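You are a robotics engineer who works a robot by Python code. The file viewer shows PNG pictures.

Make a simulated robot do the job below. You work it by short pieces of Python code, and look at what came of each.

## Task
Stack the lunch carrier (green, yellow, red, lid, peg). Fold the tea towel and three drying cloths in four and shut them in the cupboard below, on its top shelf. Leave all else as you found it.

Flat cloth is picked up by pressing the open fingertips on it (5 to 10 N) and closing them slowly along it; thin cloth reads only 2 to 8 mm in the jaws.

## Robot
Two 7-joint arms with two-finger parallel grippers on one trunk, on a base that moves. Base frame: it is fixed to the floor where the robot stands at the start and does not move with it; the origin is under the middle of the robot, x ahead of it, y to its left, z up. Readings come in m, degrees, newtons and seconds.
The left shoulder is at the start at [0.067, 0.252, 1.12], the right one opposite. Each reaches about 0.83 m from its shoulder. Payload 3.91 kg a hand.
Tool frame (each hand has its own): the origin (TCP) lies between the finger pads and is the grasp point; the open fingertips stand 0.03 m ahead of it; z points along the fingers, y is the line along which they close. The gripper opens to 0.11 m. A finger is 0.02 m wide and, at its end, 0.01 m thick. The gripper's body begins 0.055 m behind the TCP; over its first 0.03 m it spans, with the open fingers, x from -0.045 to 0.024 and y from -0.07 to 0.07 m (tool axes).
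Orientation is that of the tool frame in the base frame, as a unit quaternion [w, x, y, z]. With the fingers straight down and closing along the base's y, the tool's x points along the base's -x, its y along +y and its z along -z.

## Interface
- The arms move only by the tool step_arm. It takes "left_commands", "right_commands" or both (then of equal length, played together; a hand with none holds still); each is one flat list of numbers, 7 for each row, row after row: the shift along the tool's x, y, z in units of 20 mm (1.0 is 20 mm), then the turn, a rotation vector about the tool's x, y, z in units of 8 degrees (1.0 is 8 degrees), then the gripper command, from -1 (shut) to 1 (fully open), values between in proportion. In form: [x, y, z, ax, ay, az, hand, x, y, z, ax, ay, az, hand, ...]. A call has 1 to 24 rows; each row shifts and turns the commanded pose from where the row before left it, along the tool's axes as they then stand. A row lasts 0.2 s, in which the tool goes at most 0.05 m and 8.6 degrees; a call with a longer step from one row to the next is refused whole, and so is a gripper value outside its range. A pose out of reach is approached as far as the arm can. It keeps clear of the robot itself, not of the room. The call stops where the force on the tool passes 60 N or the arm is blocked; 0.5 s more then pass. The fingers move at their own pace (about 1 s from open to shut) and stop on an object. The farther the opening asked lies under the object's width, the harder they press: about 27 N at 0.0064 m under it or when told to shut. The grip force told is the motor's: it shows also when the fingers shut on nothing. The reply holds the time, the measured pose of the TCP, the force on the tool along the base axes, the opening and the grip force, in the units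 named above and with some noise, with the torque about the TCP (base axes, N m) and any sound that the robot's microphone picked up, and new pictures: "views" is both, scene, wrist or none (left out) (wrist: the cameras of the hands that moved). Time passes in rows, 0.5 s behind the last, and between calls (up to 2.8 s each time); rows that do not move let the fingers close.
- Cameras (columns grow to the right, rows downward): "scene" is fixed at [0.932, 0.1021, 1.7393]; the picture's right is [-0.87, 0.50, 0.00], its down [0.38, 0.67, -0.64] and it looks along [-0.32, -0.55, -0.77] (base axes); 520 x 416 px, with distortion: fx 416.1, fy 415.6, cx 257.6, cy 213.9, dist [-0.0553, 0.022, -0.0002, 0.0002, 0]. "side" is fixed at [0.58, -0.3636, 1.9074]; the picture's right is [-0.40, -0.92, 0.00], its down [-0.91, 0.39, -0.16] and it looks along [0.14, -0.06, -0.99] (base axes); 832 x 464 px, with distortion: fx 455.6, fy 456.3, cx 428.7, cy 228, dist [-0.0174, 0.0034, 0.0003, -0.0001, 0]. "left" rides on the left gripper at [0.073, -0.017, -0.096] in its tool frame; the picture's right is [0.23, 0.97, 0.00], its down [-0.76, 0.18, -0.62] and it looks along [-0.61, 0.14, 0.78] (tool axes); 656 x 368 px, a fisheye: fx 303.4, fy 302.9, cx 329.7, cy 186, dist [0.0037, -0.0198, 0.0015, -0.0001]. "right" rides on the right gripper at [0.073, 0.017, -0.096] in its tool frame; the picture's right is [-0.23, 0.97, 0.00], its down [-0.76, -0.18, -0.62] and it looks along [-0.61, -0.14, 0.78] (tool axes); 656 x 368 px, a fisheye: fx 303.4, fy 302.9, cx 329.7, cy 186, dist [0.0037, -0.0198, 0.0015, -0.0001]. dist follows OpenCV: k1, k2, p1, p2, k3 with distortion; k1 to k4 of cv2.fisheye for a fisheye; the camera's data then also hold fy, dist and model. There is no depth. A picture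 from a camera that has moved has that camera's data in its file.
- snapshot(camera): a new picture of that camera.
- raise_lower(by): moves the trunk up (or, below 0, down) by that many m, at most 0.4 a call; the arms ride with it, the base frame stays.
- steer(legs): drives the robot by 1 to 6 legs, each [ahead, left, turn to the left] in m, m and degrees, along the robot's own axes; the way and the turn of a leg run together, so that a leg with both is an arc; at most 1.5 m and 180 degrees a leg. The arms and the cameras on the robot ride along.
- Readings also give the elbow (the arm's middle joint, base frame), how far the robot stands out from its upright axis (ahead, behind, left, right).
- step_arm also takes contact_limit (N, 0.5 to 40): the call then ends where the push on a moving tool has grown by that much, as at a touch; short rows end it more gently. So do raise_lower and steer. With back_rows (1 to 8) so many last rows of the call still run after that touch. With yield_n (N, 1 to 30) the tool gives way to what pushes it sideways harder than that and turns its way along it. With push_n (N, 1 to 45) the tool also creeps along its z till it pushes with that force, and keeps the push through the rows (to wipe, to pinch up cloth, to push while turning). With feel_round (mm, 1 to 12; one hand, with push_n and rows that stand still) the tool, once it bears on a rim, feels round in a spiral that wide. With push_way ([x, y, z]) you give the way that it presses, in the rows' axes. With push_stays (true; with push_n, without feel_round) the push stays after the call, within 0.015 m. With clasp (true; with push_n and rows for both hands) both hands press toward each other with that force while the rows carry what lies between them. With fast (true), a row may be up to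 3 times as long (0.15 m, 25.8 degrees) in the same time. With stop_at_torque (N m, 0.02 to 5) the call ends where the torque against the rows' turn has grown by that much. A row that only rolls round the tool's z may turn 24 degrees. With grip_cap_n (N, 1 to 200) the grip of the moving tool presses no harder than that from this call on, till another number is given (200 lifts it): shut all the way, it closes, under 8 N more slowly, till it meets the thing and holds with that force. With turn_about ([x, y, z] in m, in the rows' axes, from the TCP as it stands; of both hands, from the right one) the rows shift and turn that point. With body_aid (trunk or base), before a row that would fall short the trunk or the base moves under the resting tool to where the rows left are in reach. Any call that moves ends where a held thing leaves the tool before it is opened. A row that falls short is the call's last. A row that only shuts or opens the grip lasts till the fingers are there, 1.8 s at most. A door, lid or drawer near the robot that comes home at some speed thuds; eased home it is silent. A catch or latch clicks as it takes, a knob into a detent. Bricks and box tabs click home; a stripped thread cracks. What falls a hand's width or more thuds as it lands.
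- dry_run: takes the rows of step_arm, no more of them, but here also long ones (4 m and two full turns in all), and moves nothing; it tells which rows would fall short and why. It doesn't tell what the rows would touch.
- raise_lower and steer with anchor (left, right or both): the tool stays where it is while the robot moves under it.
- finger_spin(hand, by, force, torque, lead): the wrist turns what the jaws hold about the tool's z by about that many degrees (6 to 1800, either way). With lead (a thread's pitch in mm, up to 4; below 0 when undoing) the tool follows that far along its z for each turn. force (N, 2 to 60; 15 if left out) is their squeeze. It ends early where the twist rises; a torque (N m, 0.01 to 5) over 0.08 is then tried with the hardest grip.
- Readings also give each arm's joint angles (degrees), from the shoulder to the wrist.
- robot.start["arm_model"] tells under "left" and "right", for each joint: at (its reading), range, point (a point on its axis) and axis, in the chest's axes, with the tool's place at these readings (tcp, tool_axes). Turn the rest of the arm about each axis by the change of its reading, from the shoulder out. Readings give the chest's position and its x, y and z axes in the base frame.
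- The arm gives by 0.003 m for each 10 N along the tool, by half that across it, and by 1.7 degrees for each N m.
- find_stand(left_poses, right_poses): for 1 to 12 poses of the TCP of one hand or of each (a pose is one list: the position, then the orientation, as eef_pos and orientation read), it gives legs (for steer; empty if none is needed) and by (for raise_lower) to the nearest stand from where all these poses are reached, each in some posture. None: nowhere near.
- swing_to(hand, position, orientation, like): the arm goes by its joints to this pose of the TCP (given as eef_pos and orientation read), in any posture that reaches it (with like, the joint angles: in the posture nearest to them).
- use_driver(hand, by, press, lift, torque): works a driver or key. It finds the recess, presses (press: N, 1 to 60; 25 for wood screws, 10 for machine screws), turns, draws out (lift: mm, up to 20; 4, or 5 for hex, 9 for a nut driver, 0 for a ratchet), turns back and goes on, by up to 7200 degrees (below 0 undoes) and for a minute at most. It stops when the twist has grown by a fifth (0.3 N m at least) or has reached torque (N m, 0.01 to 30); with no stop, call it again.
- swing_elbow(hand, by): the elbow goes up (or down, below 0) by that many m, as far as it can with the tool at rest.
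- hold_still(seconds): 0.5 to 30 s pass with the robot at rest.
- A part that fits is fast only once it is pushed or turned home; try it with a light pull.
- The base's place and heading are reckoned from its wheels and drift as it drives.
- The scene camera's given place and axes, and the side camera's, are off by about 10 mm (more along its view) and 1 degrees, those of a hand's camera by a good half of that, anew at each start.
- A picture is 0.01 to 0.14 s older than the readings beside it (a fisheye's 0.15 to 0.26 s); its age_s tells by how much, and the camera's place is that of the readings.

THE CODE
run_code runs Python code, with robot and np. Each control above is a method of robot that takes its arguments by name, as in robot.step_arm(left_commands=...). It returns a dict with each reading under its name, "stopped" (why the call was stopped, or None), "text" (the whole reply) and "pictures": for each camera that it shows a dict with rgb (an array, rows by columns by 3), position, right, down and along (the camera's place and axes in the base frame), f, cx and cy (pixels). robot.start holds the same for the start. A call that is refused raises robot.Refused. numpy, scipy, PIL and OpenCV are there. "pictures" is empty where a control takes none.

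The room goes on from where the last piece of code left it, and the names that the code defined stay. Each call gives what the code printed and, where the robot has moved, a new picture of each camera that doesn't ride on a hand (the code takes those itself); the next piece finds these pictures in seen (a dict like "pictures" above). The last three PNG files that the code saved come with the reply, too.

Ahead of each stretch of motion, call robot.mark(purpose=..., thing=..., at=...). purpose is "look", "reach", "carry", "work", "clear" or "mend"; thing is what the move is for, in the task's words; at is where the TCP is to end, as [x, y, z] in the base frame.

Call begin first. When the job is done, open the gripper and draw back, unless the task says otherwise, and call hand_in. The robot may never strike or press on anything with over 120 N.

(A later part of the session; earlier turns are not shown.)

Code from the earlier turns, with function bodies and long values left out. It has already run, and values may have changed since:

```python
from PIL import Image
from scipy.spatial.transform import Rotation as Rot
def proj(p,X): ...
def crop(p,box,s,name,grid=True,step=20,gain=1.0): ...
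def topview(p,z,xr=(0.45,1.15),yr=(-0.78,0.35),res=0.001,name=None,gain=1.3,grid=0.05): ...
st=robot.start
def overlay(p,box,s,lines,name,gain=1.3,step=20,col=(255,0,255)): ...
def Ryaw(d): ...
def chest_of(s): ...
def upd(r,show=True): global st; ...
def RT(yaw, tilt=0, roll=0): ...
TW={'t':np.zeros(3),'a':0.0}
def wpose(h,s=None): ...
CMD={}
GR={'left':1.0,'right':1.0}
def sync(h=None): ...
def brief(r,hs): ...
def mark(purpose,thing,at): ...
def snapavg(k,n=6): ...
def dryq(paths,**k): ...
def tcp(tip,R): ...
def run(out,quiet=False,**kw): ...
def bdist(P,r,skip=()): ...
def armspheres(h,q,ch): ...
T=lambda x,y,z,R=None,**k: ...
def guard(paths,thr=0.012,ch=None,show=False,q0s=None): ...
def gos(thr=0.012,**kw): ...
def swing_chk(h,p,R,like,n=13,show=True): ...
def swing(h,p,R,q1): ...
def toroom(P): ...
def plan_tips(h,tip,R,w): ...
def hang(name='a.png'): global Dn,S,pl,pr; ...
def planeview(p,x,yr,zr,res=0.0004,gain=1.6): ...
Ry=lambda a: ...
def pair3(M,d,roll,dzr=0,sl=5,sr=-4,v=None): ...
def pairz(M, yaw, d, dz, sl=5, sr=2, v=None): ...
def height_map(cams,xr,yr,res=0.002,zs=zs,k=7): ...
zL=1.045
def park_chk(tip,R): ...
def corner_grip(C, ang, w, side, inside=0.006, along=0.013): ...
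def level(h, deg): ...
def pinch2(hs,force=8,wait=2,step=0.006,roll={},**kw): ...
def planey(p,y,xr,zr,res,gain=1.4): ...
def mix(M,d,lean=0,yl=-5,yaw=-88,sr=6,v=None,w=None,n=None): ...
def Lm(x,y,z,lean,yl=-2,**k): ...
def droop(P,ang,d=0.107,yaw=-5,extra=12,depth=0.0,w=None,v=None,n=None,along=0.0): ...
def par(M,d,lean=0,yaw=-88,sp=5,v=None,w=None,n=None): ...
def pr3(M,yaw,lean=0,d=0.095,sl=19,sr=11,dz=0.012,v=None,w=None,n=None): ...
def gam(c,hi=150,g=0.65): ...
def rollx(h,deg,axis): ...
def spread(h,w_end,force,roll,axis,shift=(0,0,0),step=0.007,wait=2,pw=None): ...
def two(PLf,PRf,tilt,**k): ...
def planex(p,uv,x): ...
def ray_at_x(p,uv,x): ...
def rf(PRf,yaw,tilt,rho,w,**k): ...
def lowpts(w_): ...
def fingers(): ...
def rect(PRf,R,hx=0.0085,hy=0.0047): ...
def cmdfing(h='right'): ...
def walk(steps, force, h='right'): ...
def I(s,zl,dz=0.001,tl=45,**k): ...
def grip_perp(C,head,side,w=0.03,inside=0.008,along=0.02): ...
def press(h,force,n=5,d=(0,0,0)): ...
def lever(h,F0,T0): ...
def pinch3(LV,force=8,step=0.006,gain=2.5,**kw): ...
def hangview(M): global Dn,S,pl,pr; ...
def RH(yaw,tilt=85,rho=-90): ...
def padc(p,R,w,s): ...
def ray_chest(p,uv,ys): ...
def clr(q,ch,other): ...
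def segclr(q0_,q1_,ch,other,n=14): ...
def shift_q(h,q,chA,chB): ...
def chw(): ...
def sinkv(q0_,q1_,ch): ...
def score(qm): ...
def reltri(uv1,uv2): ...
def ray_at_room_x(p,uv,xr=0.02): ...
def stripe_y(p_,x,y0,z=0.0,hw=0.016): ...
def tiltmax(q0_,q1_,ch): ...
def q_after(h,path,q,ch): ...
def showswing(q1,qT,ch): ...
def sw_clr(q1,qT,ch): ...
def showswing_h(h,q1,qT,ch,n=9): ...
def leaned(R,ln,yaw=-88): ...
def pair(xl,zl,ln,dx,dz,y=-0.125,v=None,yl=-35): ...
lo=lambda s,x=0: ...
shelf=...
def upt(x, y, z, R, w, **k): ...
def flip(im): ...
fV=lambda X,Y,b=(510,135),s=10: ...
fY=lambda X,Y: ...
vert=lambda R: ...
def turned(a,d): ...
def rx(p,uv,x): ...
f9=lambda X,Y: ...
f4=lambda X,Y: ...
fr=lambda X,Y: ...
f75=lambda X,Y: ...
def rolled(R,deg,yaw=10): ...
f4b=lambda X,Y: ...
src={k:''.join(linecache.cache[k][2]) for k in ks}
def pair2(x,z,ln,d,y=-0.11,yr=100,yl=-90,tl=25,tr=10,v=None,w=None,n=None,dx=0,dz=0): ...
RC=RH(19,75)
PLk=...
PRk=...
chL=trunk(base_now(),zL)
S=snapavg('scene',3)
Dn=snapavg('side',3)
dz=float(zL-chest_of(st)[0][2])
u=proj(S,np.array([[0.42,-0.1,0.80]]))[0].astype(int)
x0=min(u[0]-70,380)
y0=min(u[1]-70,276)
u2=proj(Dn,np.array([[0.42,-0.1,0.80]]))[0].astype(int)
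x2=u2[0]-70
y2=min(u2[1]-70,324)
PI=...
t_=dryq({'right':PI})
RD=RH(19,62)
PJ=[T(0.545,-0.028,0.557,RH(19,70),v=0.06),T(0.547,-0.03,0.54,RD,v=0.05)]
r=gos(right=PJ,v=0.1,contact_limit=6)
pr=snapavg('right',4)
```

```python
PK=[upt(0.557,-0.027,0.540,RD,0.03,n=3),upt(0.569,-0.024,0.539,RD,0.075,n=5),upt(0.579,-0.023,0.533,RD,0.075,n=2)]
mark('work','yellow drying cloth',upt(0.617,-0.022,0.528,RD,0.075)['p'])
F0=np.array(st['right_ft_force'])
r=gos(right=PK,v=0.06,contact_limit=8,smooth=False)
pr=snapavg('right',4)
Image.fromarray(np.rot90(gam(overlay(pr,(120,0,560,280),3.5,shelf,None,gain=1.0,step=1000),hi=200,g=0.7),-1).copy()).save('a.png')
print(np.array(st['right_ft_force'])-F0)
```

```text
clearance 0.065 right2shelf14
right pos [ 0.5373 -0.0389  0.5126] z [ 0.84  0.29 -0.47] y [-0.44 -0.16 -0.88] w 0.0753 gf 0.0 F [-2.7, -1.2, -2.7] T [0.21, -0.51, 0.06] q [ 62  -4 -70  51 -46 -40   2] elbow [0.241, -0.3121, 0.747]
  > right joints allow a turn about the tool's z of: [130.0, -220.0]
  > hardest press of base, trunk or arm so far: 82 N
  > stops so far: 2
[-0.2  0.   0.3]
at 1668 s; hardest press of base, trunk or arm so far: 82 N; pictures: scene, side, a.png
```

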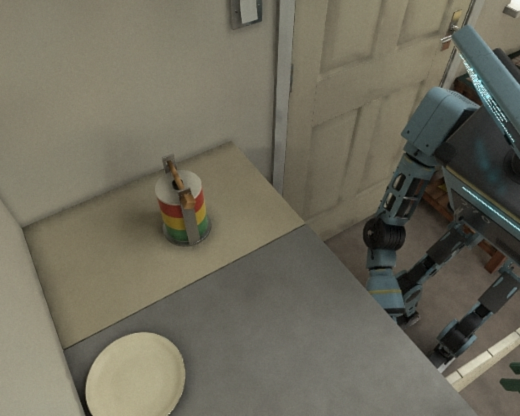

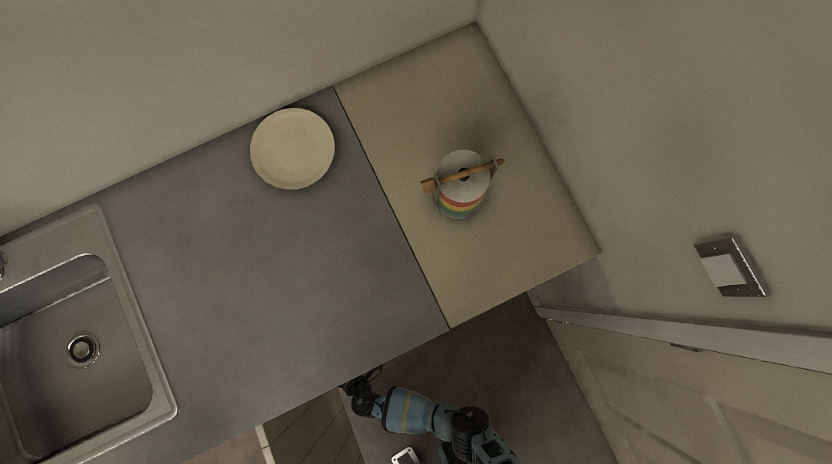

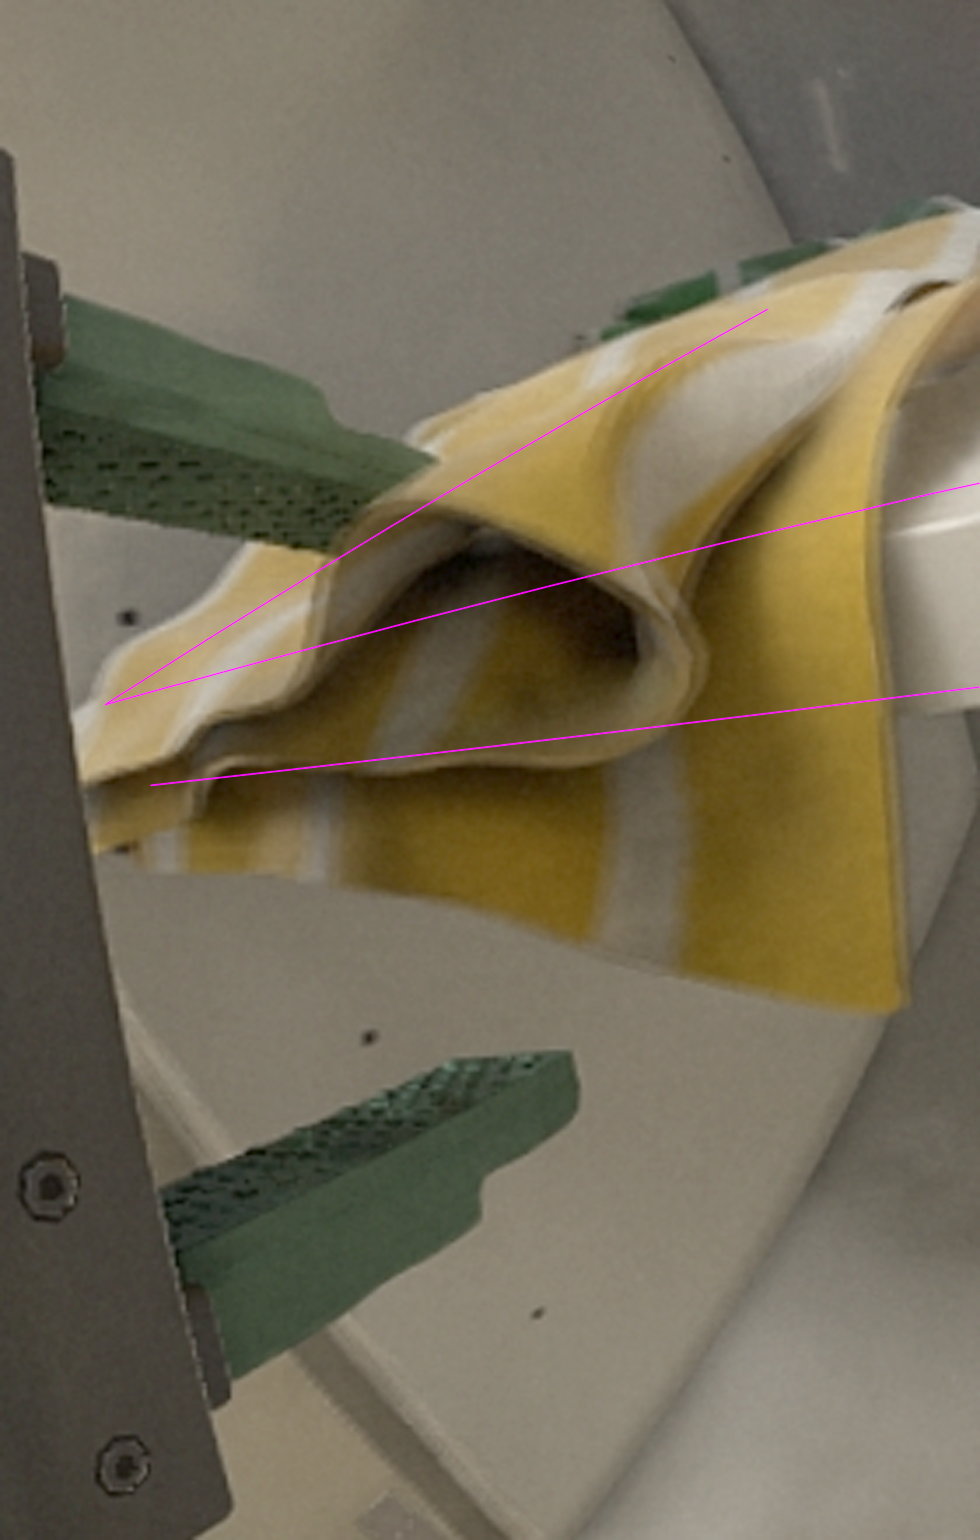

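```python
p,R=CMD['right']; g=GR['right']; dd=Ryaw(-TW['a'])@np.array([0.040,0.0,0])
L=[(p,R,g)]*5+[(p+dd*k/7,R,g) for k in range(1,8)]
r=run({'right':L},push_n=1.5,push_way=vert(R))
pr=snapavg('right',4)
Image.fromarray(np.rot90(gam(overlay(pr,(80,0,520,280),3.5,shelf,None,gain=1.0,step=1000),hi=200,g=0.7),-1).copy()).save('a.png')
print(np.array(st['right_ft_force'])-F0)
p,R=wpose('right'); print('upper tip',p+0.03*R[:,2]-R[:,1]*0.0375)
```

```text
right pos [ 0.577  -0.0382  0.5095] z [ 0.84  0.29 -0.46] y [-0.43 -0.15 -0.89] w 0.0759 gf 1.9 F [-3.6, -0.8, 1.1] T [0.27, -0.73, 0.09] q [ 67  -9 -69  37 -51 -33  10] elbow [0.2599, -0.2811, 0.7682]
  > right joints allow a turn about the tool's z of: [170.0, -220.0]
  > hardest press of base, trunk or arm so far: 82 N
  > stops so far: 2
[-1.1  0.4  4.1]
upper tip [ 0.6185 -0.0237  0.5289]
at 1671 s; hardest press of base, trunk or arm so far: 82 N; pictures: scene, side, a.png
```

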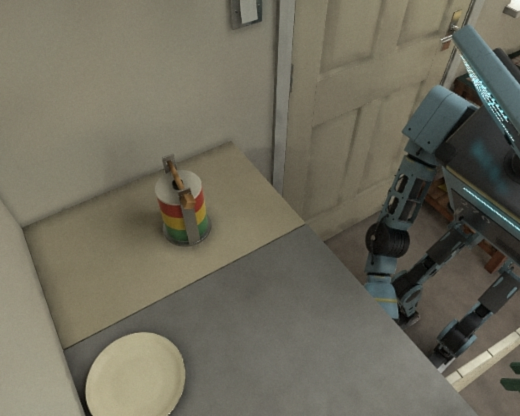

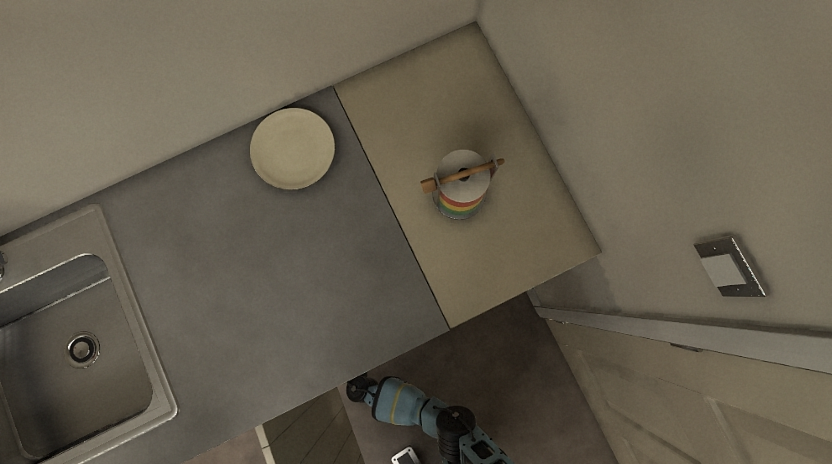

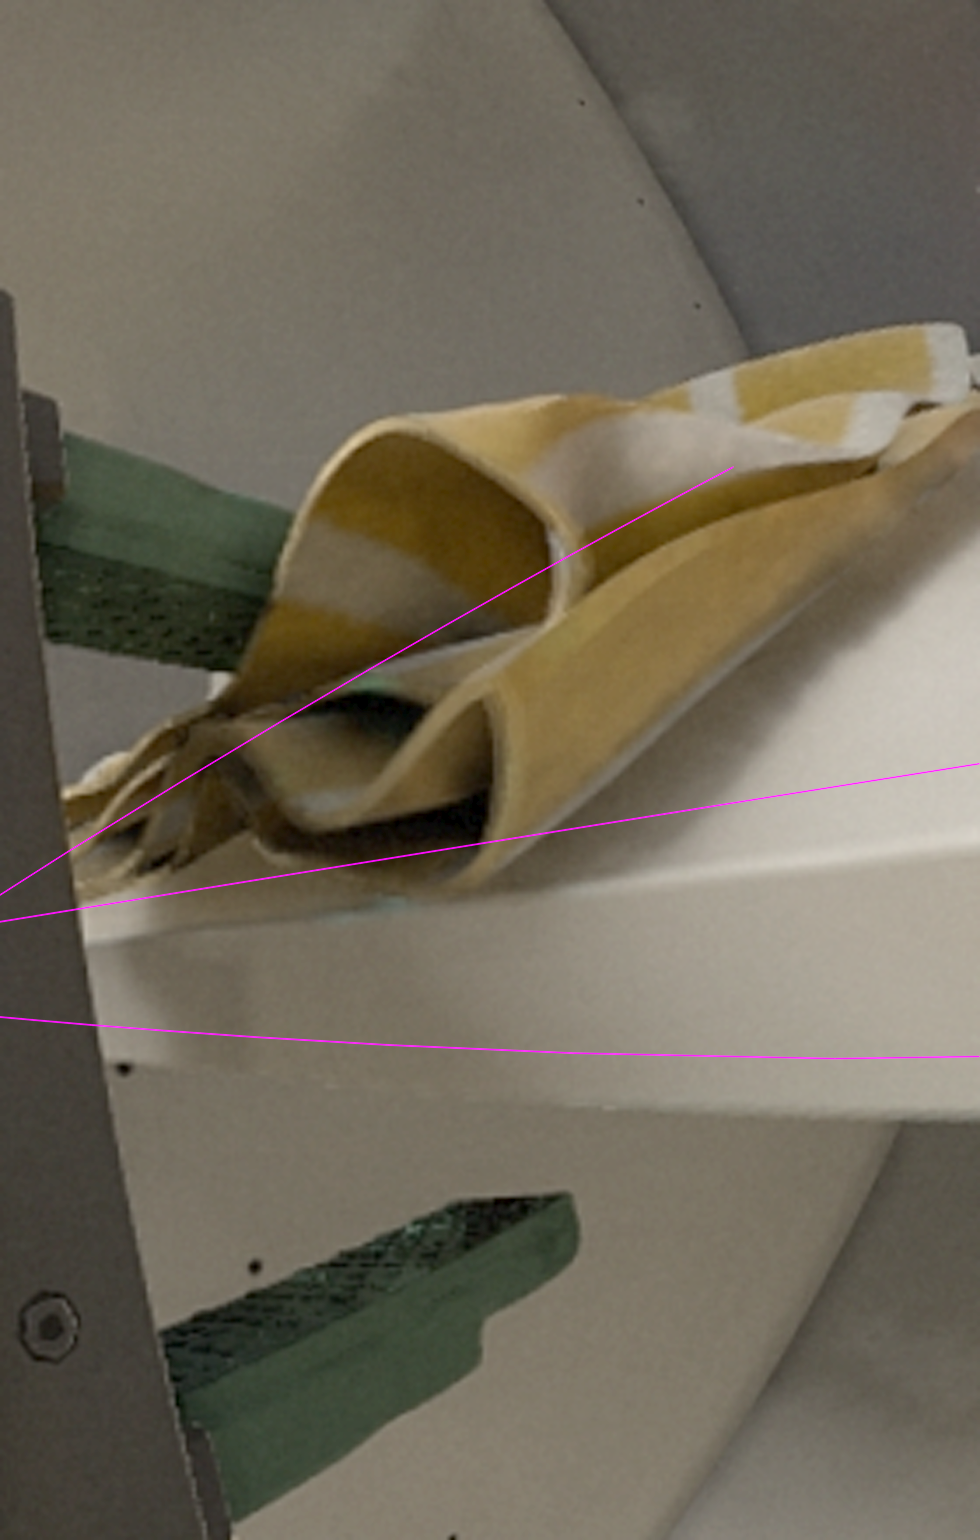

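```python
sync()
RV=RT(10,48); Rm=Rot.from_matrix([RD,RV]).mean().as_matrix()
PO=[upt(0.616,-0.022,0.560,RD,0.108,n=4),upt(0.555,-0.032,0.578,RD,0.108,v=0.1)]
PO2=[T(0.492,-0.09,0.582,Rm,w=0.085),T(0.49,-0.14,0.635,RV,w=0.074)]
print(guard({'right':PO+PO2},0.012,ch=chw(),show=True)); t_=dryq({'right':PO+PO2}); print(t_); assert 'every row' in t_
mark('clear','yellow drying cloth',PO2[-1]['p'])
r=gos(right=PO+PO2,v=0.15)
pr=snapavg('right',8); Image.fromarray(flip(gam(crop(pr,(0,0,656,300),3,None,step=1000),hi=200,g=0.75))).save('a.png')
topview(pr,0.53,(0.52,0.95),(-0.36,0.09),0.0005,'b.png',gain=1.5);
```

```text
right 0 [ 0.567 -0.039  0.526] min 0.035 shelf13 [ 65  -5 -68  48 -44 -37   1] elbow [ 0.26 -0.32  0.76] err 0.000
   right 1 [ 0.506 -0.049  0.544] min 0.073 shelf13 [ 57   3 -69  69 -41 -48  -7] elbow [ 0.23 -0.37  0.73] err 0.000
   right 2 [ 0.467 -0.095  0.599] min 0.100 door13 [ 43   4 -54  93 -37 -60  14] elbow [ 0.16 -0.39  0.71] err 0.000
   right 3 [ 0.468 -0.144  0.655] min 0.112 door13 [ 34  -2 -36 110 -26 -69  32] elbow [ 0.11 -0.37  0.7 ] err 0.000
(np.float64(0.034897047173897404), 'right0shelf13')
every row is in reach
clearance 0.036 right0shelf13
right pos [ 0.4691 -0.1435  0.6545] z [ 0.72  0.12 -0.68] y [-0.17  0.99 -0.  ] w 0.0756 gf 0.1 F [-2.0, -1.9, -3.3] T [0.22, -0.49, 0.16] q [ 34  -3 -35 110 -26 -70  31] elbow [0.1059, -0.3451, 0.7021]
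  > right joints allow a turn about the tool's z of: [20.0, -320.0]
  > hardest press of base, trunk or arm so far: 82 N
  > stops so far: 2
at 1676 s; hardest press of base, trunk or arm so far: 82 N; pictures: scene, side, a.png, b.png
```

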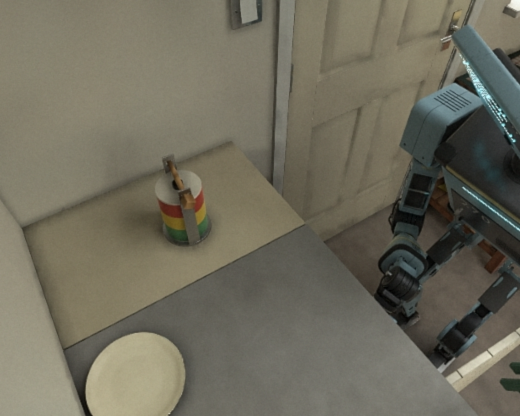

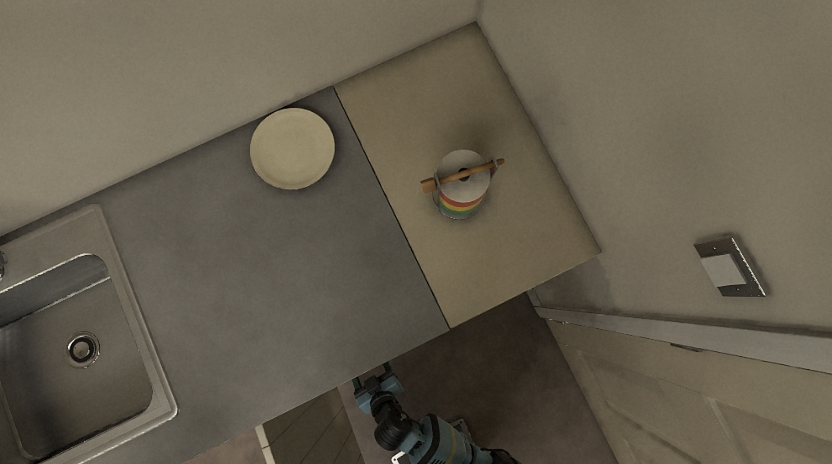

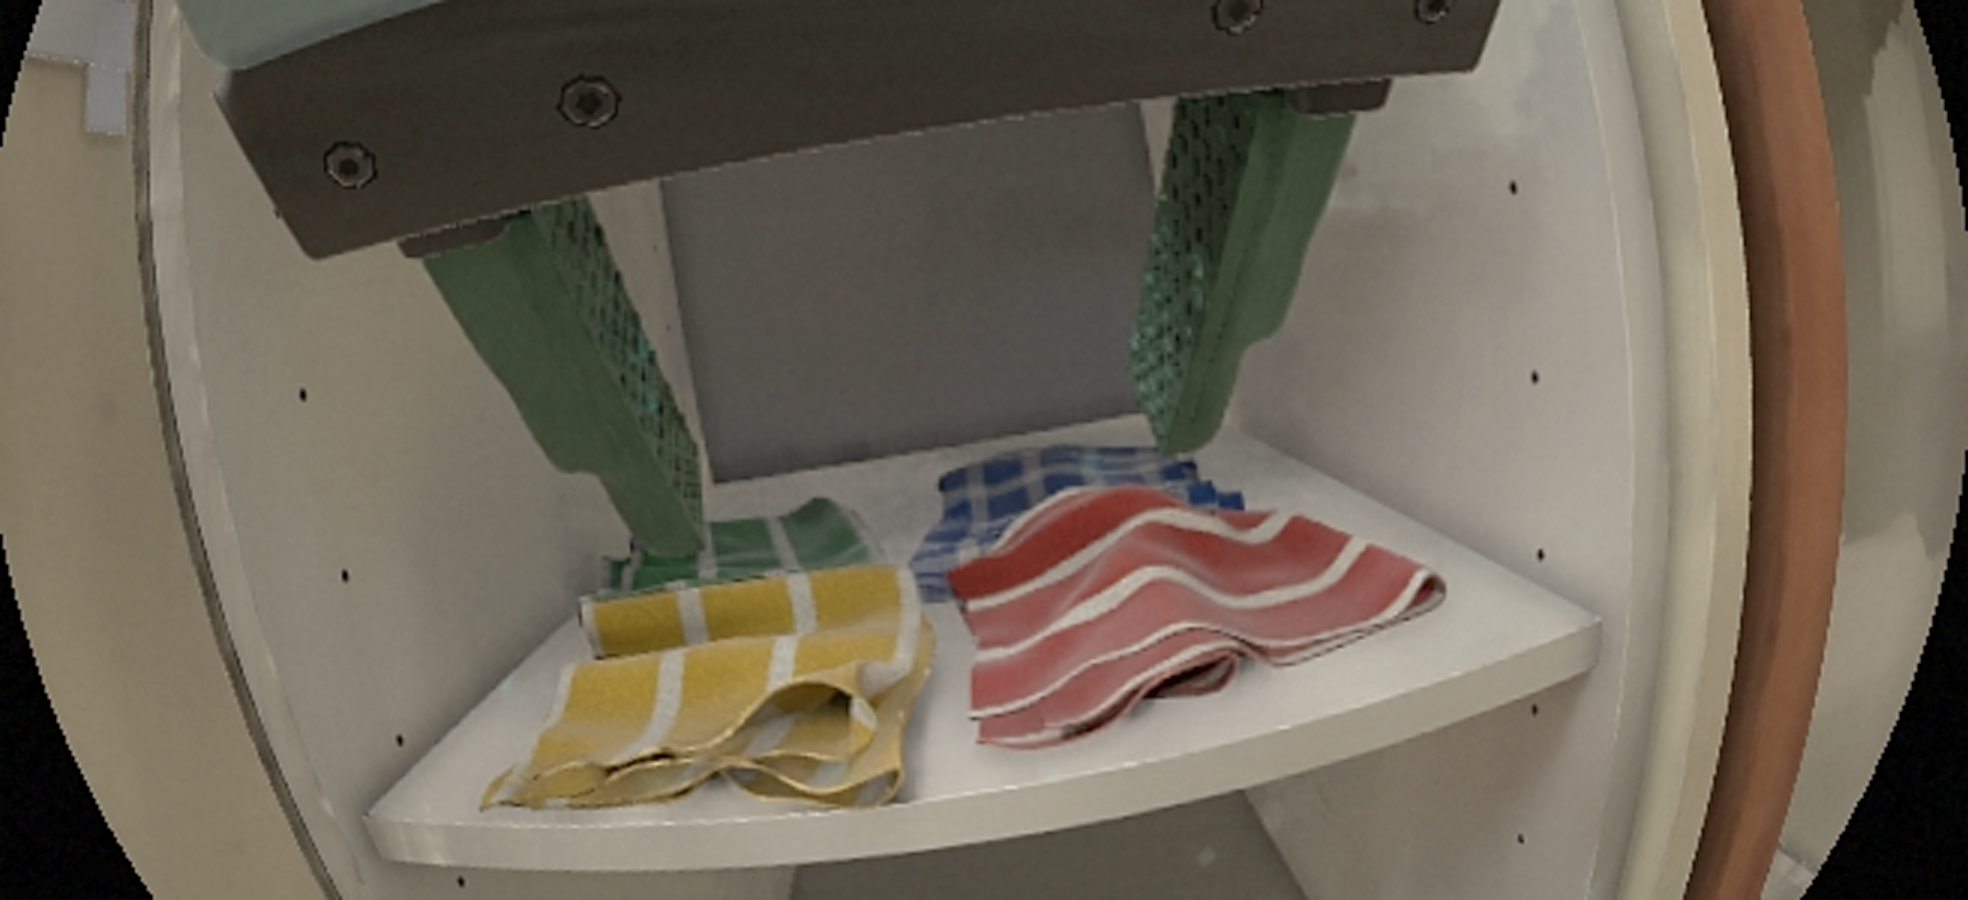

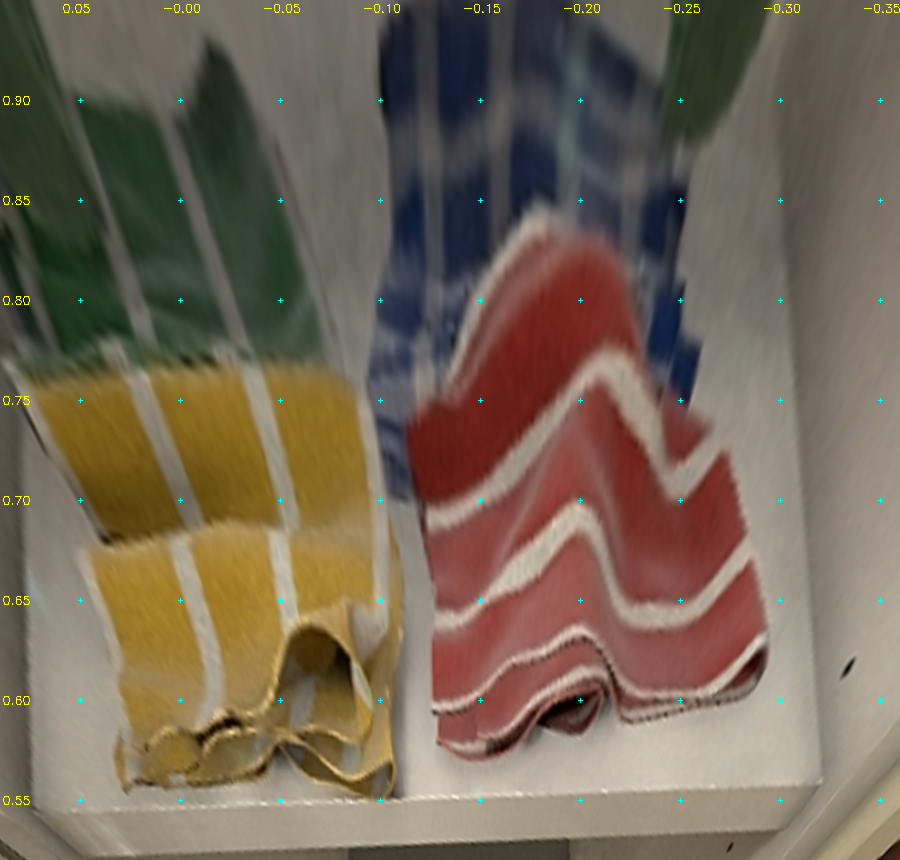

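```python
pr=snapavg('right',12)
Image.fromarray(flip(gam(crop(pr,(160,35,360,150),9,None,step=1000),hi=220,g=0.8))).save('a.png')
Image.fromarray(flip(gam(crop(pr,(330,20,510,145),9,None,step=1000),hi=220,g=0.8))).save('b.png')
hits=[k for k in src if 'red' in src[k] and 'mark(' in src[k] and 'red drying' in src[k]]; print(hits)
```

```text
['code218', 'code220', 'code221', 'code224', 'code227', 'code229', 'code231', 'code232', 'code234', 'code308', 'code309', 'code310', 'code312', 'code314', 'code316', 'code317', 'code319', 'code320', 'code324', 'code329', 'code332', 'code334', 'code337', 'code351', 'code355']
at 1676 s; hardest press of base, trunk or arm so far: 82 N; pictures: a.png, b.png
```

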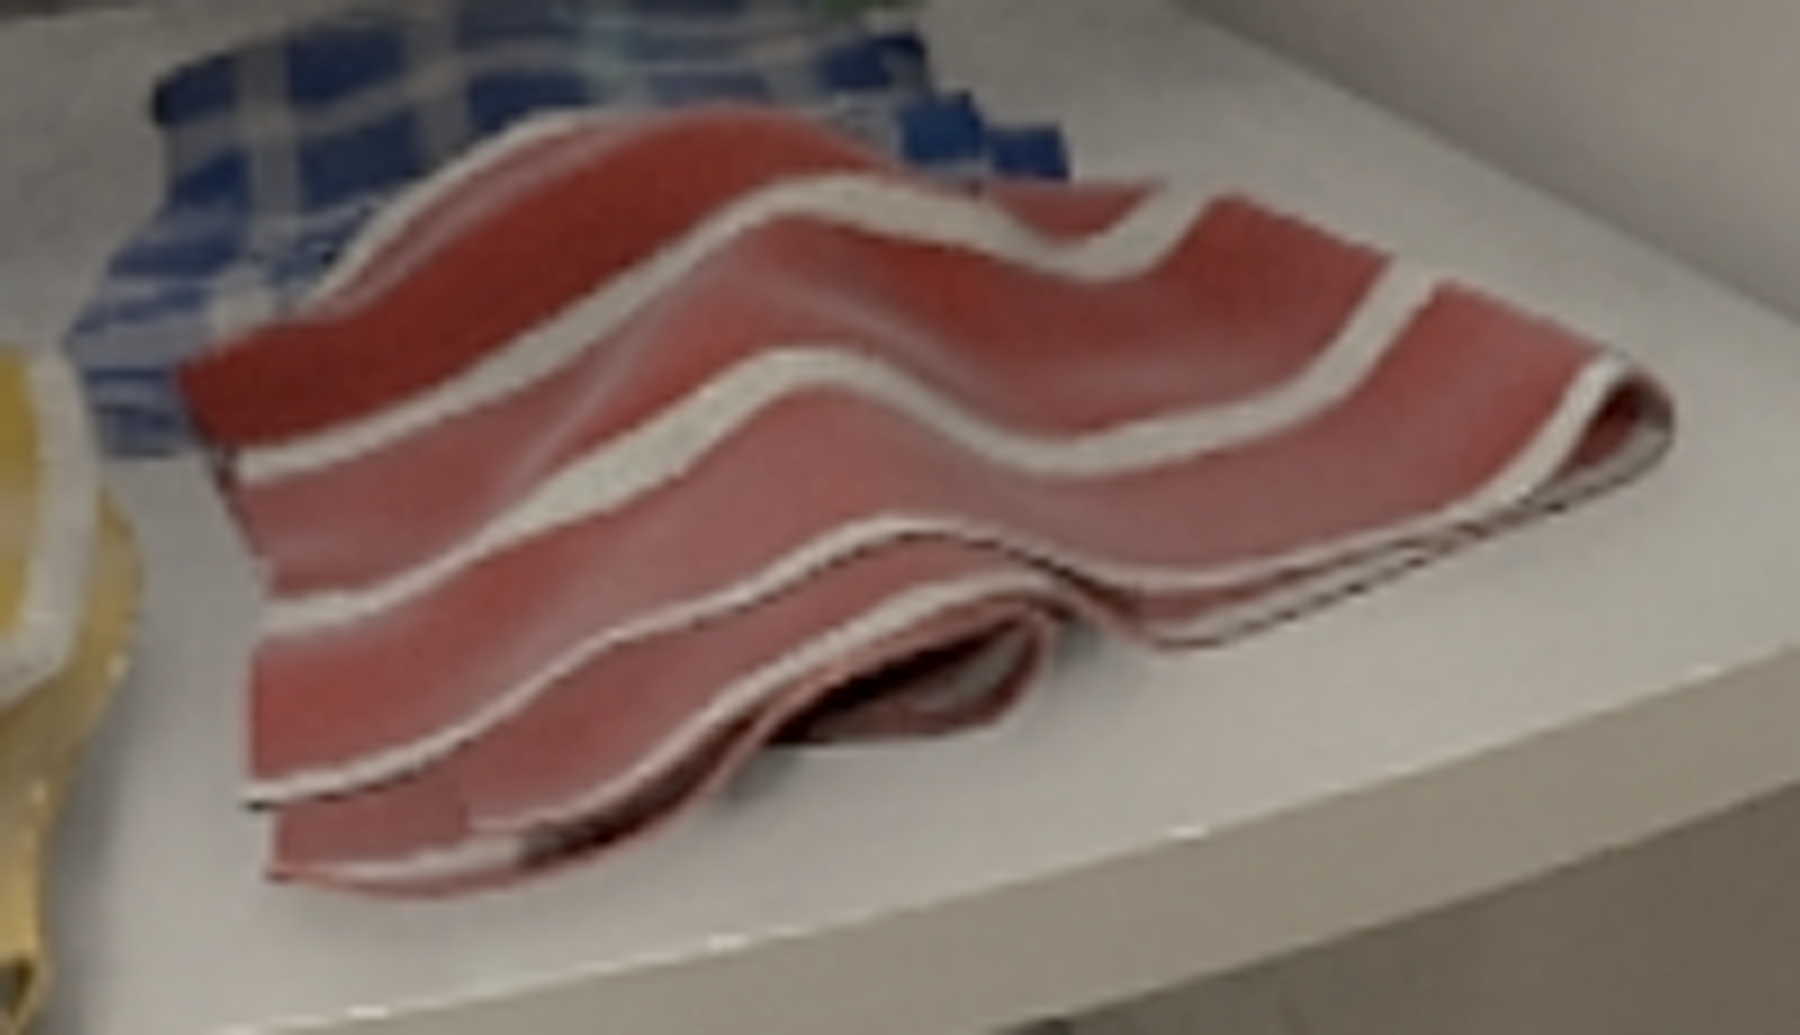

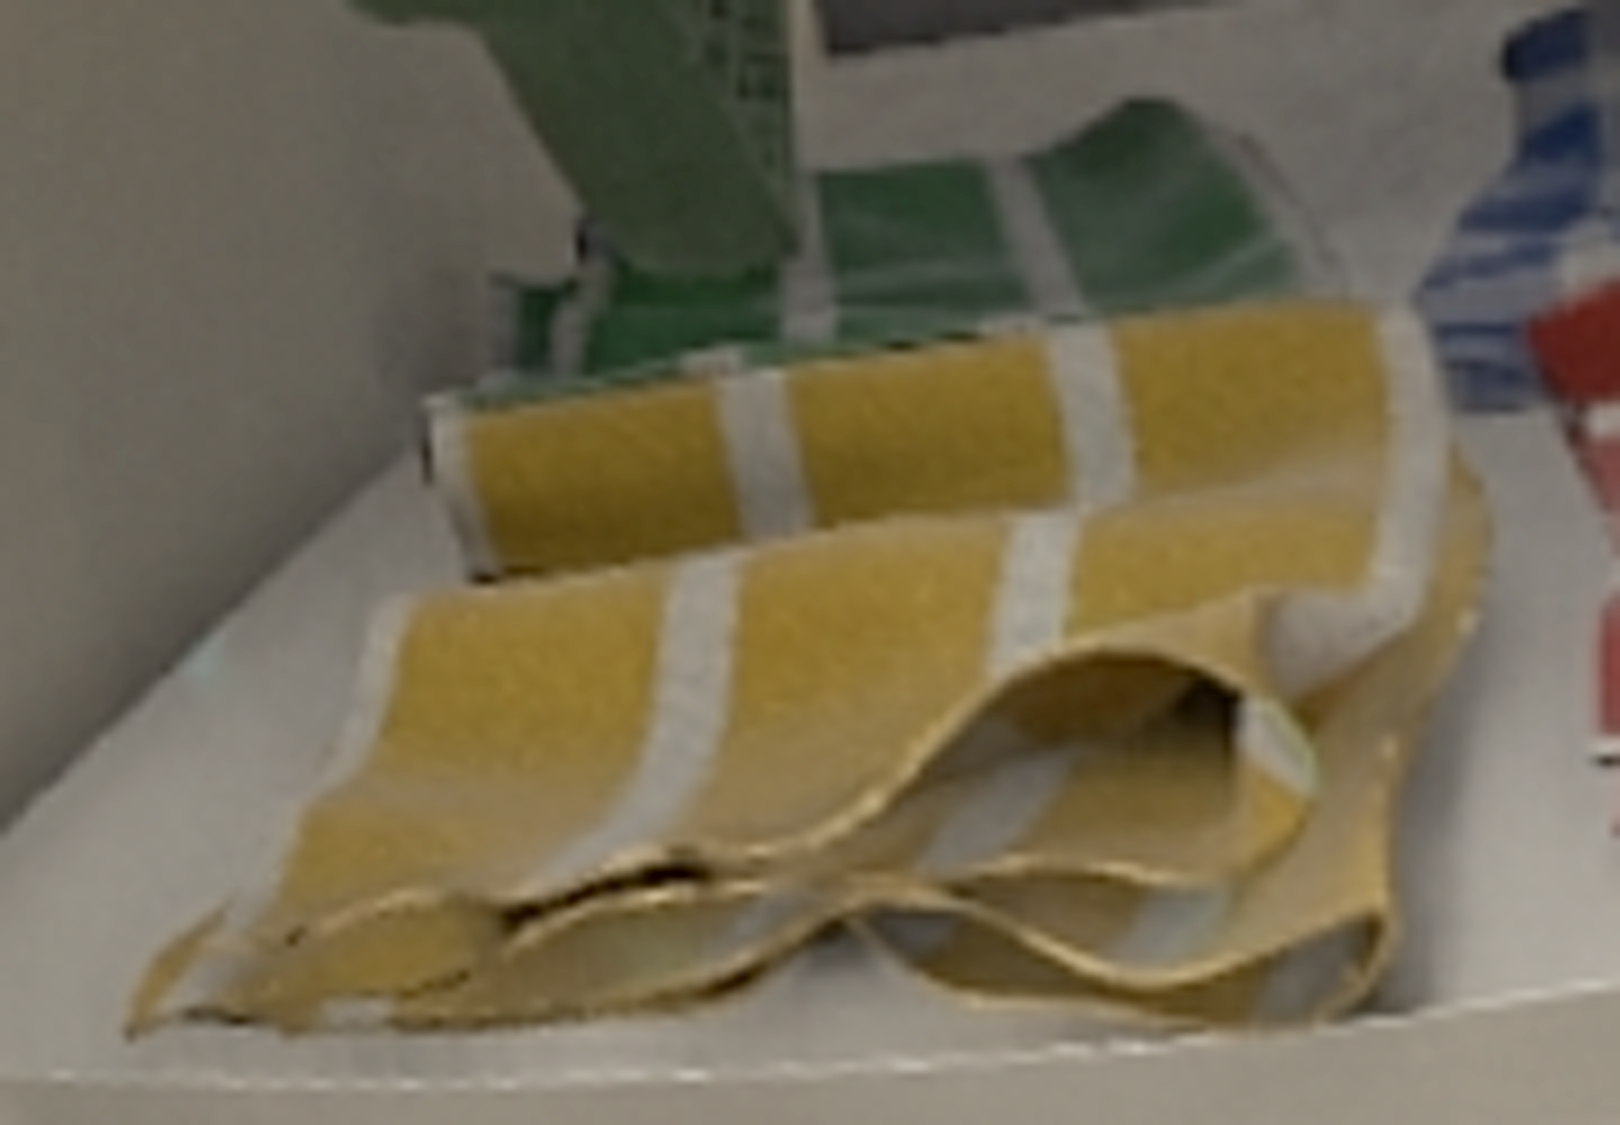

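```python
for tl in (30,43,55):
  for y0_,y1_ in ((-42,45),(-25,30)):
    PT=[T(0.57,-0.18,0.61,RT((10+y0_)/2,(48+tl)/2),w=0.06),T(0.625,-0.203,0.585,RT(y0_,tl)),T(0.632,-0.205,0.538,RT(y0_,tl))]+[T(0.632-0.03*k/4,-0.205+0.01*k/4,0.535,RT(y0_+(y1_-y0_)*k/4,tl)) for k in range(1,5)]
    print('tilt',tl,y0_,y1_,guard({'right':PT},None,ch=chw(),show=(tl==43 and y0_==-42)),dryq({'right':PT}))
```

```text
tilt 30 -42 45 (np.float64(0.006372083091862005), 'right6rwall10') every row is in reach
tilt 30 -25 30 (np.float64(0.03146411421810638), 'right6rwall10') every row is in reach
   right 0 [ 0.549 -0.174  0.631] min 0.065 counter10 [ 44 -13 -25  88 -42 -72  49] elbow [ 0.16 -0.3   0.72] err 0.000
   right 1 [ 0.61  -0.189  0.607] min 0.056 counter8 [ 63 -21 -13  56 -53 -76  76] elbow [ 0.25 -0.25  0.78] err 0.000
   right 2 [ 0.617 -0.191  0.56 ] min 0.045 shelf12 [ 67 -20 -12  40 -54 -69  85] elbow [ 0.27 -0.26  0.79] err 0.000
   right 3 [ 0.605 -0.195  0.557] min 0.055 shelf12 [ 54 -15 -16  63 -43 -60  58] elbow [ 0.21 -0.29  0.74] err 0.000
   right 4 [ 0.597 -0.201  0.557] min 0.058 rwall14 [ 49  -6 -20  75 -22 -53  33] elbow [ 0.19 -0.34  0.72] err 0.000
   right 5 [ 0.591 -0.206  0.557] min 0.039 rwall14 [ 49   6 -25  79   5 -48   9] elbow [ 0.2  -0.41  0.72] err 0.000
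   right 6 [ 0.588 -0.209  0.557] min -0.011 rwall10 [ 55  17 -35  77  36 -44 -15] elbow [ 0.24 -0.46  0.74] err 0.000
tilt 43 -42 45 (np.float64(-0.010527266281760948), 'right6rwall10') every row is in reach
tilt 43 -25 30 (np.float64(0.028596541219297653), 'right6rwall10') every row is in reach
tilt 55 -42 45 (np.float64(-0.0044419303928050005), 'right6rwall10') every row is in reach
tilt 55 -25 30 (np.float64(0.028387847519145894), 'right6rwall14') every row is in reach
at 1676 s; hardest press of base, trunk or arm so far: 82 N; pictures: scene, side
```

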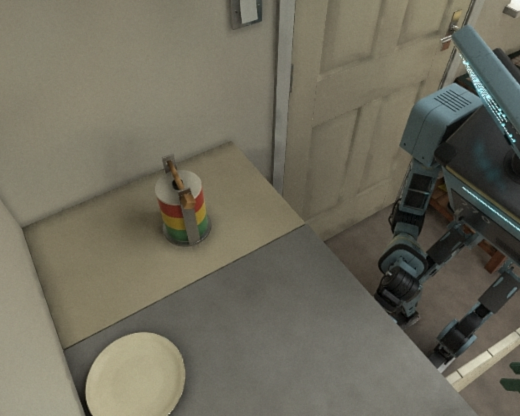

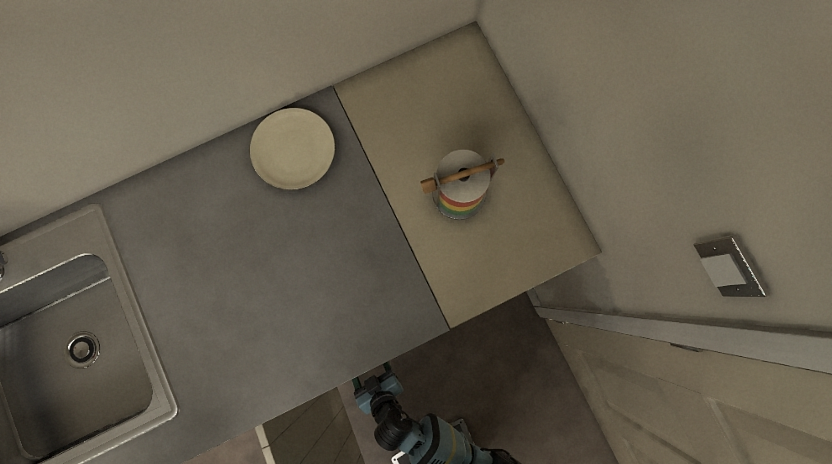

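```python
def pivpose(x,y,z,yaw,tl,**k):
    R=RT(yaw,tl); t=np.array([x,y,z])-0.01*np.array([R[0,0],R[1,0],0]); return T(*t,R,**k)
for tl,ya,yb in ((28,-48,37),(22,-48,38),(33,-52,33)):
    PT=[T(0.57,-0.18,0.61,RT((10+ya)/2,(48+tl)/2),w=0.05),pivpose(0.632,-0.2,0.585,ya,tl),pivpose(0.637,-0.2,0.535,ya,tl)]
    PT+=[pivpose(x,y,0.532,ya+(yb-ya)*f,tl) for f,x,y in ((0.18,0.617,-0.21),(0.52,0.608,-0.217),(0.8,0.604,-0.21),(1,0.604,-0.2))]
    print('tilt',tl,guard({'right':PT},None,ch=chw(),show=True),dryq({'right':PT}))
```

```text
right 0 [ 0.553 -0.174  0.634] min 0.038 counter10 [ 48 -15 -22  87 -37 -79  47] elbow [ 0.18 -0.29  0.73] err 0.000
   right 1 [ 0.628 -0.196  0.611] min 0.011 counter8 [ 72 -21  -4  49 -40 -81  73] elbow [ 0.29 -0.26  0.81] err 0.000
   right 2 [ 0.633 -0.196  0.561] min 0.026 counter8 [ 78 -19  -3  30 -40 -70  82] elbow [ 0.31 -0.26  0.83] err 0.000
   right 3 [ 0.613 -0.207  0.558] min 0.052 counter8 [ 63 -18  -6  55 -36 -71  59] elbow [ 0.26 -0.28  0.77] err 0.000
   right 4 [ 0.603 -0.217  0.558] min 0.045 rwall14 [ 55  -9 -12  70 -16 -68  27] elbow [ 0.23 -0.32  0.74] err 0.000
   right 5 [ 0.599 -0.212  0.558] min 0.038 rwall10 [ 55  -3 -16  73   2 -66   3] elbow [ 0.23 -0.36  0.73] err 0.000
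   right 6 [ 0.6   -0.203  0.558] min 0.022 rwall9 [ 57   1 -18  71  15 -66 -15] elbow [ 0.24 -0.38  0.74] err 0.000
tilt 28 (np.float64(0.01143409781648666), 'right1counter8') every row is in reach
   right 0 [ 0.554 -0.174  0.635] min 0.028 counter10 [ 49 -16 -20  86 -34 -81  46] elbow [ 0.19 -0.29  0.73] err 0.000
   right 1 [ 0.631 -0.199  0.613] min 0.003 counter8 [ 74 -20  -1  49 -35 -83  70] elbow [ 0.3  -0.26  0.81] err 0.000
   right 2 [ 0.636 -0.199  0.563] min 0.018 counter8 [ 79 -18   0  30 -35 -71  77] elbow [ 0.32 -0.27  0.83] err 0.000
   right 3 [ 0.615 -0.209  0.56 ] min 0.042 counter8 [ 66 -17  -3  53 -31 -74  55] elbow [ 0.27 -0.28  0.78] err 0.000
   right 4 [ 0.606 -0.217  0.56 ] min 0.043 rwall14 [ 59 -10  -9  66 -14 -72  23] elbow [ 0.24 -0.32  0.75] err 0.000
   right 5 [ 0.602 -0.211  0.56 ] min 0.037 rwall8 [ 58  -5 -13  69   1 -72  -1] elbow [ 0.25 -0.34  0.75] err 0.000
   right 6 [ 0.602 -0.201  0.56 ] min 0.022 rwall8 [ 61  -3 -15  66  11 -72 -17] elbow [ 0.26 -0.36  0.75] err 0.000
tilt 22 (np.float64(0.0029258218594901547), 'right1counter8') every row is in reach
   right 0 [ 0.552 -0.173  0.633] min 0.045 counter10 [ 47 -16 -22  86 -41 -78  50] elbow [ 0.17 -0.29  0.73] err 0.000
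   right 1 [ 0.627 -0.194  0.61 ] min 0.017 counter8 [ 73 -21  -7  44 -44 -81  82] elbow [ 0.29 -0.25  0.81] err 0.000
   right 2 [ 0.632 -0.194  0.56 ] min 0.025 counter7 [ 84 -20  -7  16 -44 -68  95] elbow [ 0.33 -0.25  0.86] err 0.000
   right 3 [ 0.611 -0.205  0.557] min 0.058 counter8 [ 63 -17 -10  53 -40 -71  68] elbow [ 0.25 -0.28  0.77] err 0.000
   right 4 [ 0.6   -0.216  0.557] min 0.049 rwall14 [ 53  -8 -16  71 -20 -65  36] elbow [ 0.22 -0.33  0.73] err 0.000
   right 5 [ 0.596 -0.212  0.557] min 0.039 rwall14 [ 53   0 -20  76   0 -61  12] elbow [ 0.22 -0.37  0.73] err 0.000
   right 6 [ 0.597 -0.204  0.557] min 0.020 rwall10 [ 55   5 -24  74  16 -59  -6] elbow [ 0.24 -0.4   0.73] err 0.000
tilt 33 (np.float64(0.016524991770036315), 'right1counter8') every row is in reach
at 1676 s; hardest press of base, trunk or arm so far: 82 N; pictures: scene, side
```

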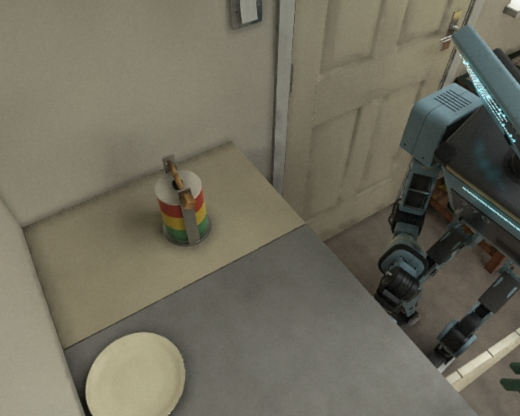

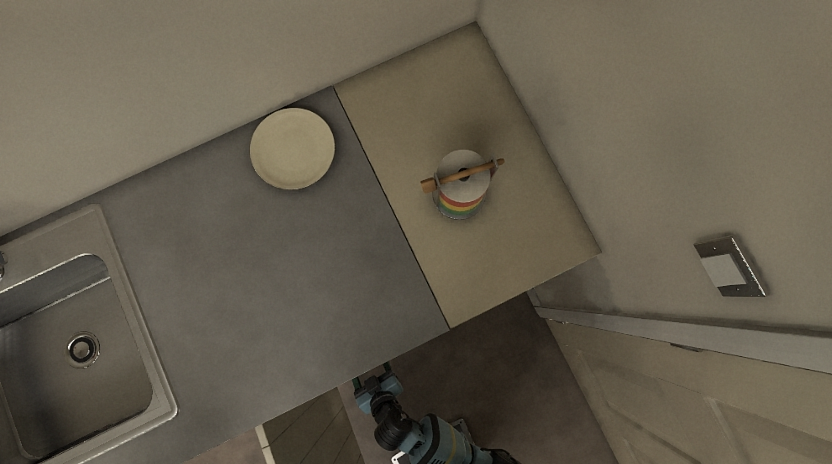

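```python
tl=43; ya,yb=-25,23
PT=[T(0.565,-0.18,0.605,RT(-10,45),w=0.052),pivpose(0.632,-0.2,0.58,ya,tl),pivpose(0.637,-0.2,0.54,ya,tl)]
PT2=[pivpose(x,y,0.533,ya+(yb-ya)*f,tl) for f,x,y in ((0.33,0.62,-0.208),(0.66,0.613,-0.214),(1,0.61,-0.216))]
print(guard({'right':PT+PT2},None,ch=chw(),show=True),dryq({'right':PT+PT2}))
for yw in (4,10):
    R62=RH(yw,62); R75=RH(yw,75); Rm=Rot.from_matrix([RT(15,43),R62]).mean().as_matrix()
    PC=[T(0.57,-0.19,0.60,RT(15,43)),T(0.50,-0.19,0.575,Rm,w=0.09),upt(0.54,-0.195,0.57,R62,0.10),upt(0.575,-0.195,0.545,R62,0.075),T(0.553,-0.195,0.535,R62,w=0.0),T(0.58,-0.195,0.62,R75),T(0.60,-0.195,0.68,R75),T(0.655,-0.195,0.675,R75),T(0.568,-0.195,0.567,R75),T(0.55,-0.195,0.54,R62),upt(0.618,-0.19,0.529,R62,0.075)]
    print('yaw',yw,guard({'right':PC},None,ch=chw(),show=True),dryq({'right':PC}))
```

```text
right 0 [ 0.544 -0.176  0.626] min 0.072 counter10 [ 43 -10 -26  91 -36 -70  44] elbow [ 0.16 -0.32  0.72] err 0.000
   right 1 [ 0.62  -0.194  0.602] min 0.064 counter10 [ 58 -15 -17  66 -42 -68  59] elbow [ 0.23 -0.29  0.75] err 0.000
   right 2 [ 0.625 -0.194  0.562] min 0.055 shelf12 [ 60 -15 -17  55 -43 -62  66] elbow [ 0.24 -0.29  0.76] err 0.000
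   right 3 [ 0.607 -0.206  0.555] min 0.062 rwall14 [ 52  -8 -19  69 -31 -56  46] elbow [ 0.21 -0.33  0.73] err 0.000
   right 4 [ 0.6   -0.216  0.555] min 0.039 rwall14 [ 49   0 -22  77 -13 -51  28] elbow [ 0.2  -0.37  0.72] err 0.000
   right 5 [ 0.598 -0.221  0.555] min 0.023 rwall14 [ 50   9 -27  79   8 -47  11] elbow [ 0.21 -0.42  0.72] err 0.000
(np.float64(0.022990289757240663), 'right5rwall14') every row is in reach
   right 0 [ 0.55  -0.195  0.622] min 0.056 rwall14 [ 44   4 -27  98  -6 -64  22] elbow [ 0.17 -0.4   0.71] err 0.000
   right 1 [ 0.477 -0.192  0.594] min 0.071 rwall14 [ 39  13 -46 103 -28 -65   8] elbow [ 0.14 -0.45  0.71] err 0.000
   right 2 [ 0.49  -0.198  0.54 ] min 0.114 rwall12 [ 45  18 -60  87 -45 -57  -4] elbow [ 0.18 -0.47  0.72] err 0.000
   right 3 [ 0.531 -0.198  0.526] min 0.078 rwall12 [ 50  15 -59  78 -44 -51  -2] elbow [ 0.2  -0.45  0.72] err 0.000
   right 4 [ 0.527 -0.197  0.549] min 0.080 rwall12 [ 50  17 -59  84 -41 -54  -6] elbow [ 0.2  -0.46  0.72] err 0.000
   right 5 [ 0.551 -0.197  0.628] min 0.066 rwall12 [ 51  19 -58  91 -51 -57  -4] elbow [ 0.21 -0.47  0.73] err 0.000
   right 6 [ 0.571 -0.197  0.688] min 0.051 rwall12 [ 55  20 -55  99 -41 -60 -14] elbow [ 0.23 -0.47  0.74] err 0.000
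   right 7 [ 0.626 -0.197  0.683] min 0.030 rwall12 [ 61  17 -54  88 -39 -54 -12] elbow [ 0.26 -0.46  0.75] err 0.000
   right 8 [ 0.539 -0.197  0.575] min 0.033 rwall12 [ 49  16 -59  81 -59 -53   6] elbow [ 0.19 -0.45  0.72] err 0.000
   right 9 [ 0.524 -0.197  0.554] min 0.081 rwall12 [ 48  16 -57  85 -41 -54  -9] elbow [ 0.19 -0.46  0.72] err 0.000
   right 10 [ 0.574 -0.193  0.51 ] min 0.040 shelf13 [ 55  10 -56  65 -46 -44   0] elbow [ 0.22 -0.42  0.73] err 0.000
yaw 4 (np.float64(0.030049194418652718), 'right7rwall12') every row is in reach
   right 0 [ 0.55  -0.195  0.622] min 0.056 rwall14 [ 44   4 -27  98  -6 -64  22] elbow [ 0.17 -0.4   0.71] err 0.000
   right 1 [ 0.477 -0.193  0.594] min 0.070 rwall14 [ 39  15 -46 103 -27 -62   7] elbow [ 0.14 -0.46  0.71] err 0.000
   right 2 [ 0.491 -0.204  0.54 ] min 0.099 rwall12 [ 45  21 -60  89 -43 -50  -7] elbow [ 0.18 -0.49  0.72] err 0.000
   right 3 [ 0.532 -0.203  0.526] min 0.062 rwall12 [ 50  18 -59  80 -42 -45  -5] elbow [ 0.2  -0.47  0.73] err 0.000
   right 4 [ 0.527 -0.2    0.549] min 0.065 rwall12 [ 50  20 -59  86 -39 -49  -9] elbow [ 0.2  -0.48  0.73] err 0.000
   right 5 [ 0.551 -0.2    0.628] min 0.050 rwall12 [ 51  22 -57  93 -49 -50  -5] elbow [ 0.21 -0.49  0.73] err 0.000
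   right 6 [ 0.571 -0.2    0.688] min 0.035 rwall12 [ 55  24 -55 100 -38 -54 -15] elbow [ 0.23 -0.49  0.75] err 0.000
   right 7 [ 0.626 -0.2    0.683] min 0.017 rwall12 [ 61  21 -54  89 -36 -47 -14] elbow [ 0.26 -0.48  0.76] err 0.000
   right 8 [ 0.539 -0.2    0.575] min 0.019 rwall12 [ 48  19 -57  83 -60 -45   5] elbow [ 0.19 -0.47  0.72] err 0.000
   right 9 [ 0.524 -0.2    0.554] min 0.066 rwall12 [ 48  19 -56  87 -39 -48 -12] elbow [ 0.19 -0.47  0.73] err 0.000
   right 10 [ 0.575 -0.198  0.51 ] min 0.032 rwall12 [ 54  13 -55  67 -45 -38  -3] elbow [ 0.22 -0.43  0.73] err 0.000
yaw 10 (np.float64(0.017192765421126403), 'right7rwall12') every row is in reach
at 1676 s; hardest press of base, trunk or arm so far: 82 N; pictures: scene, side
```

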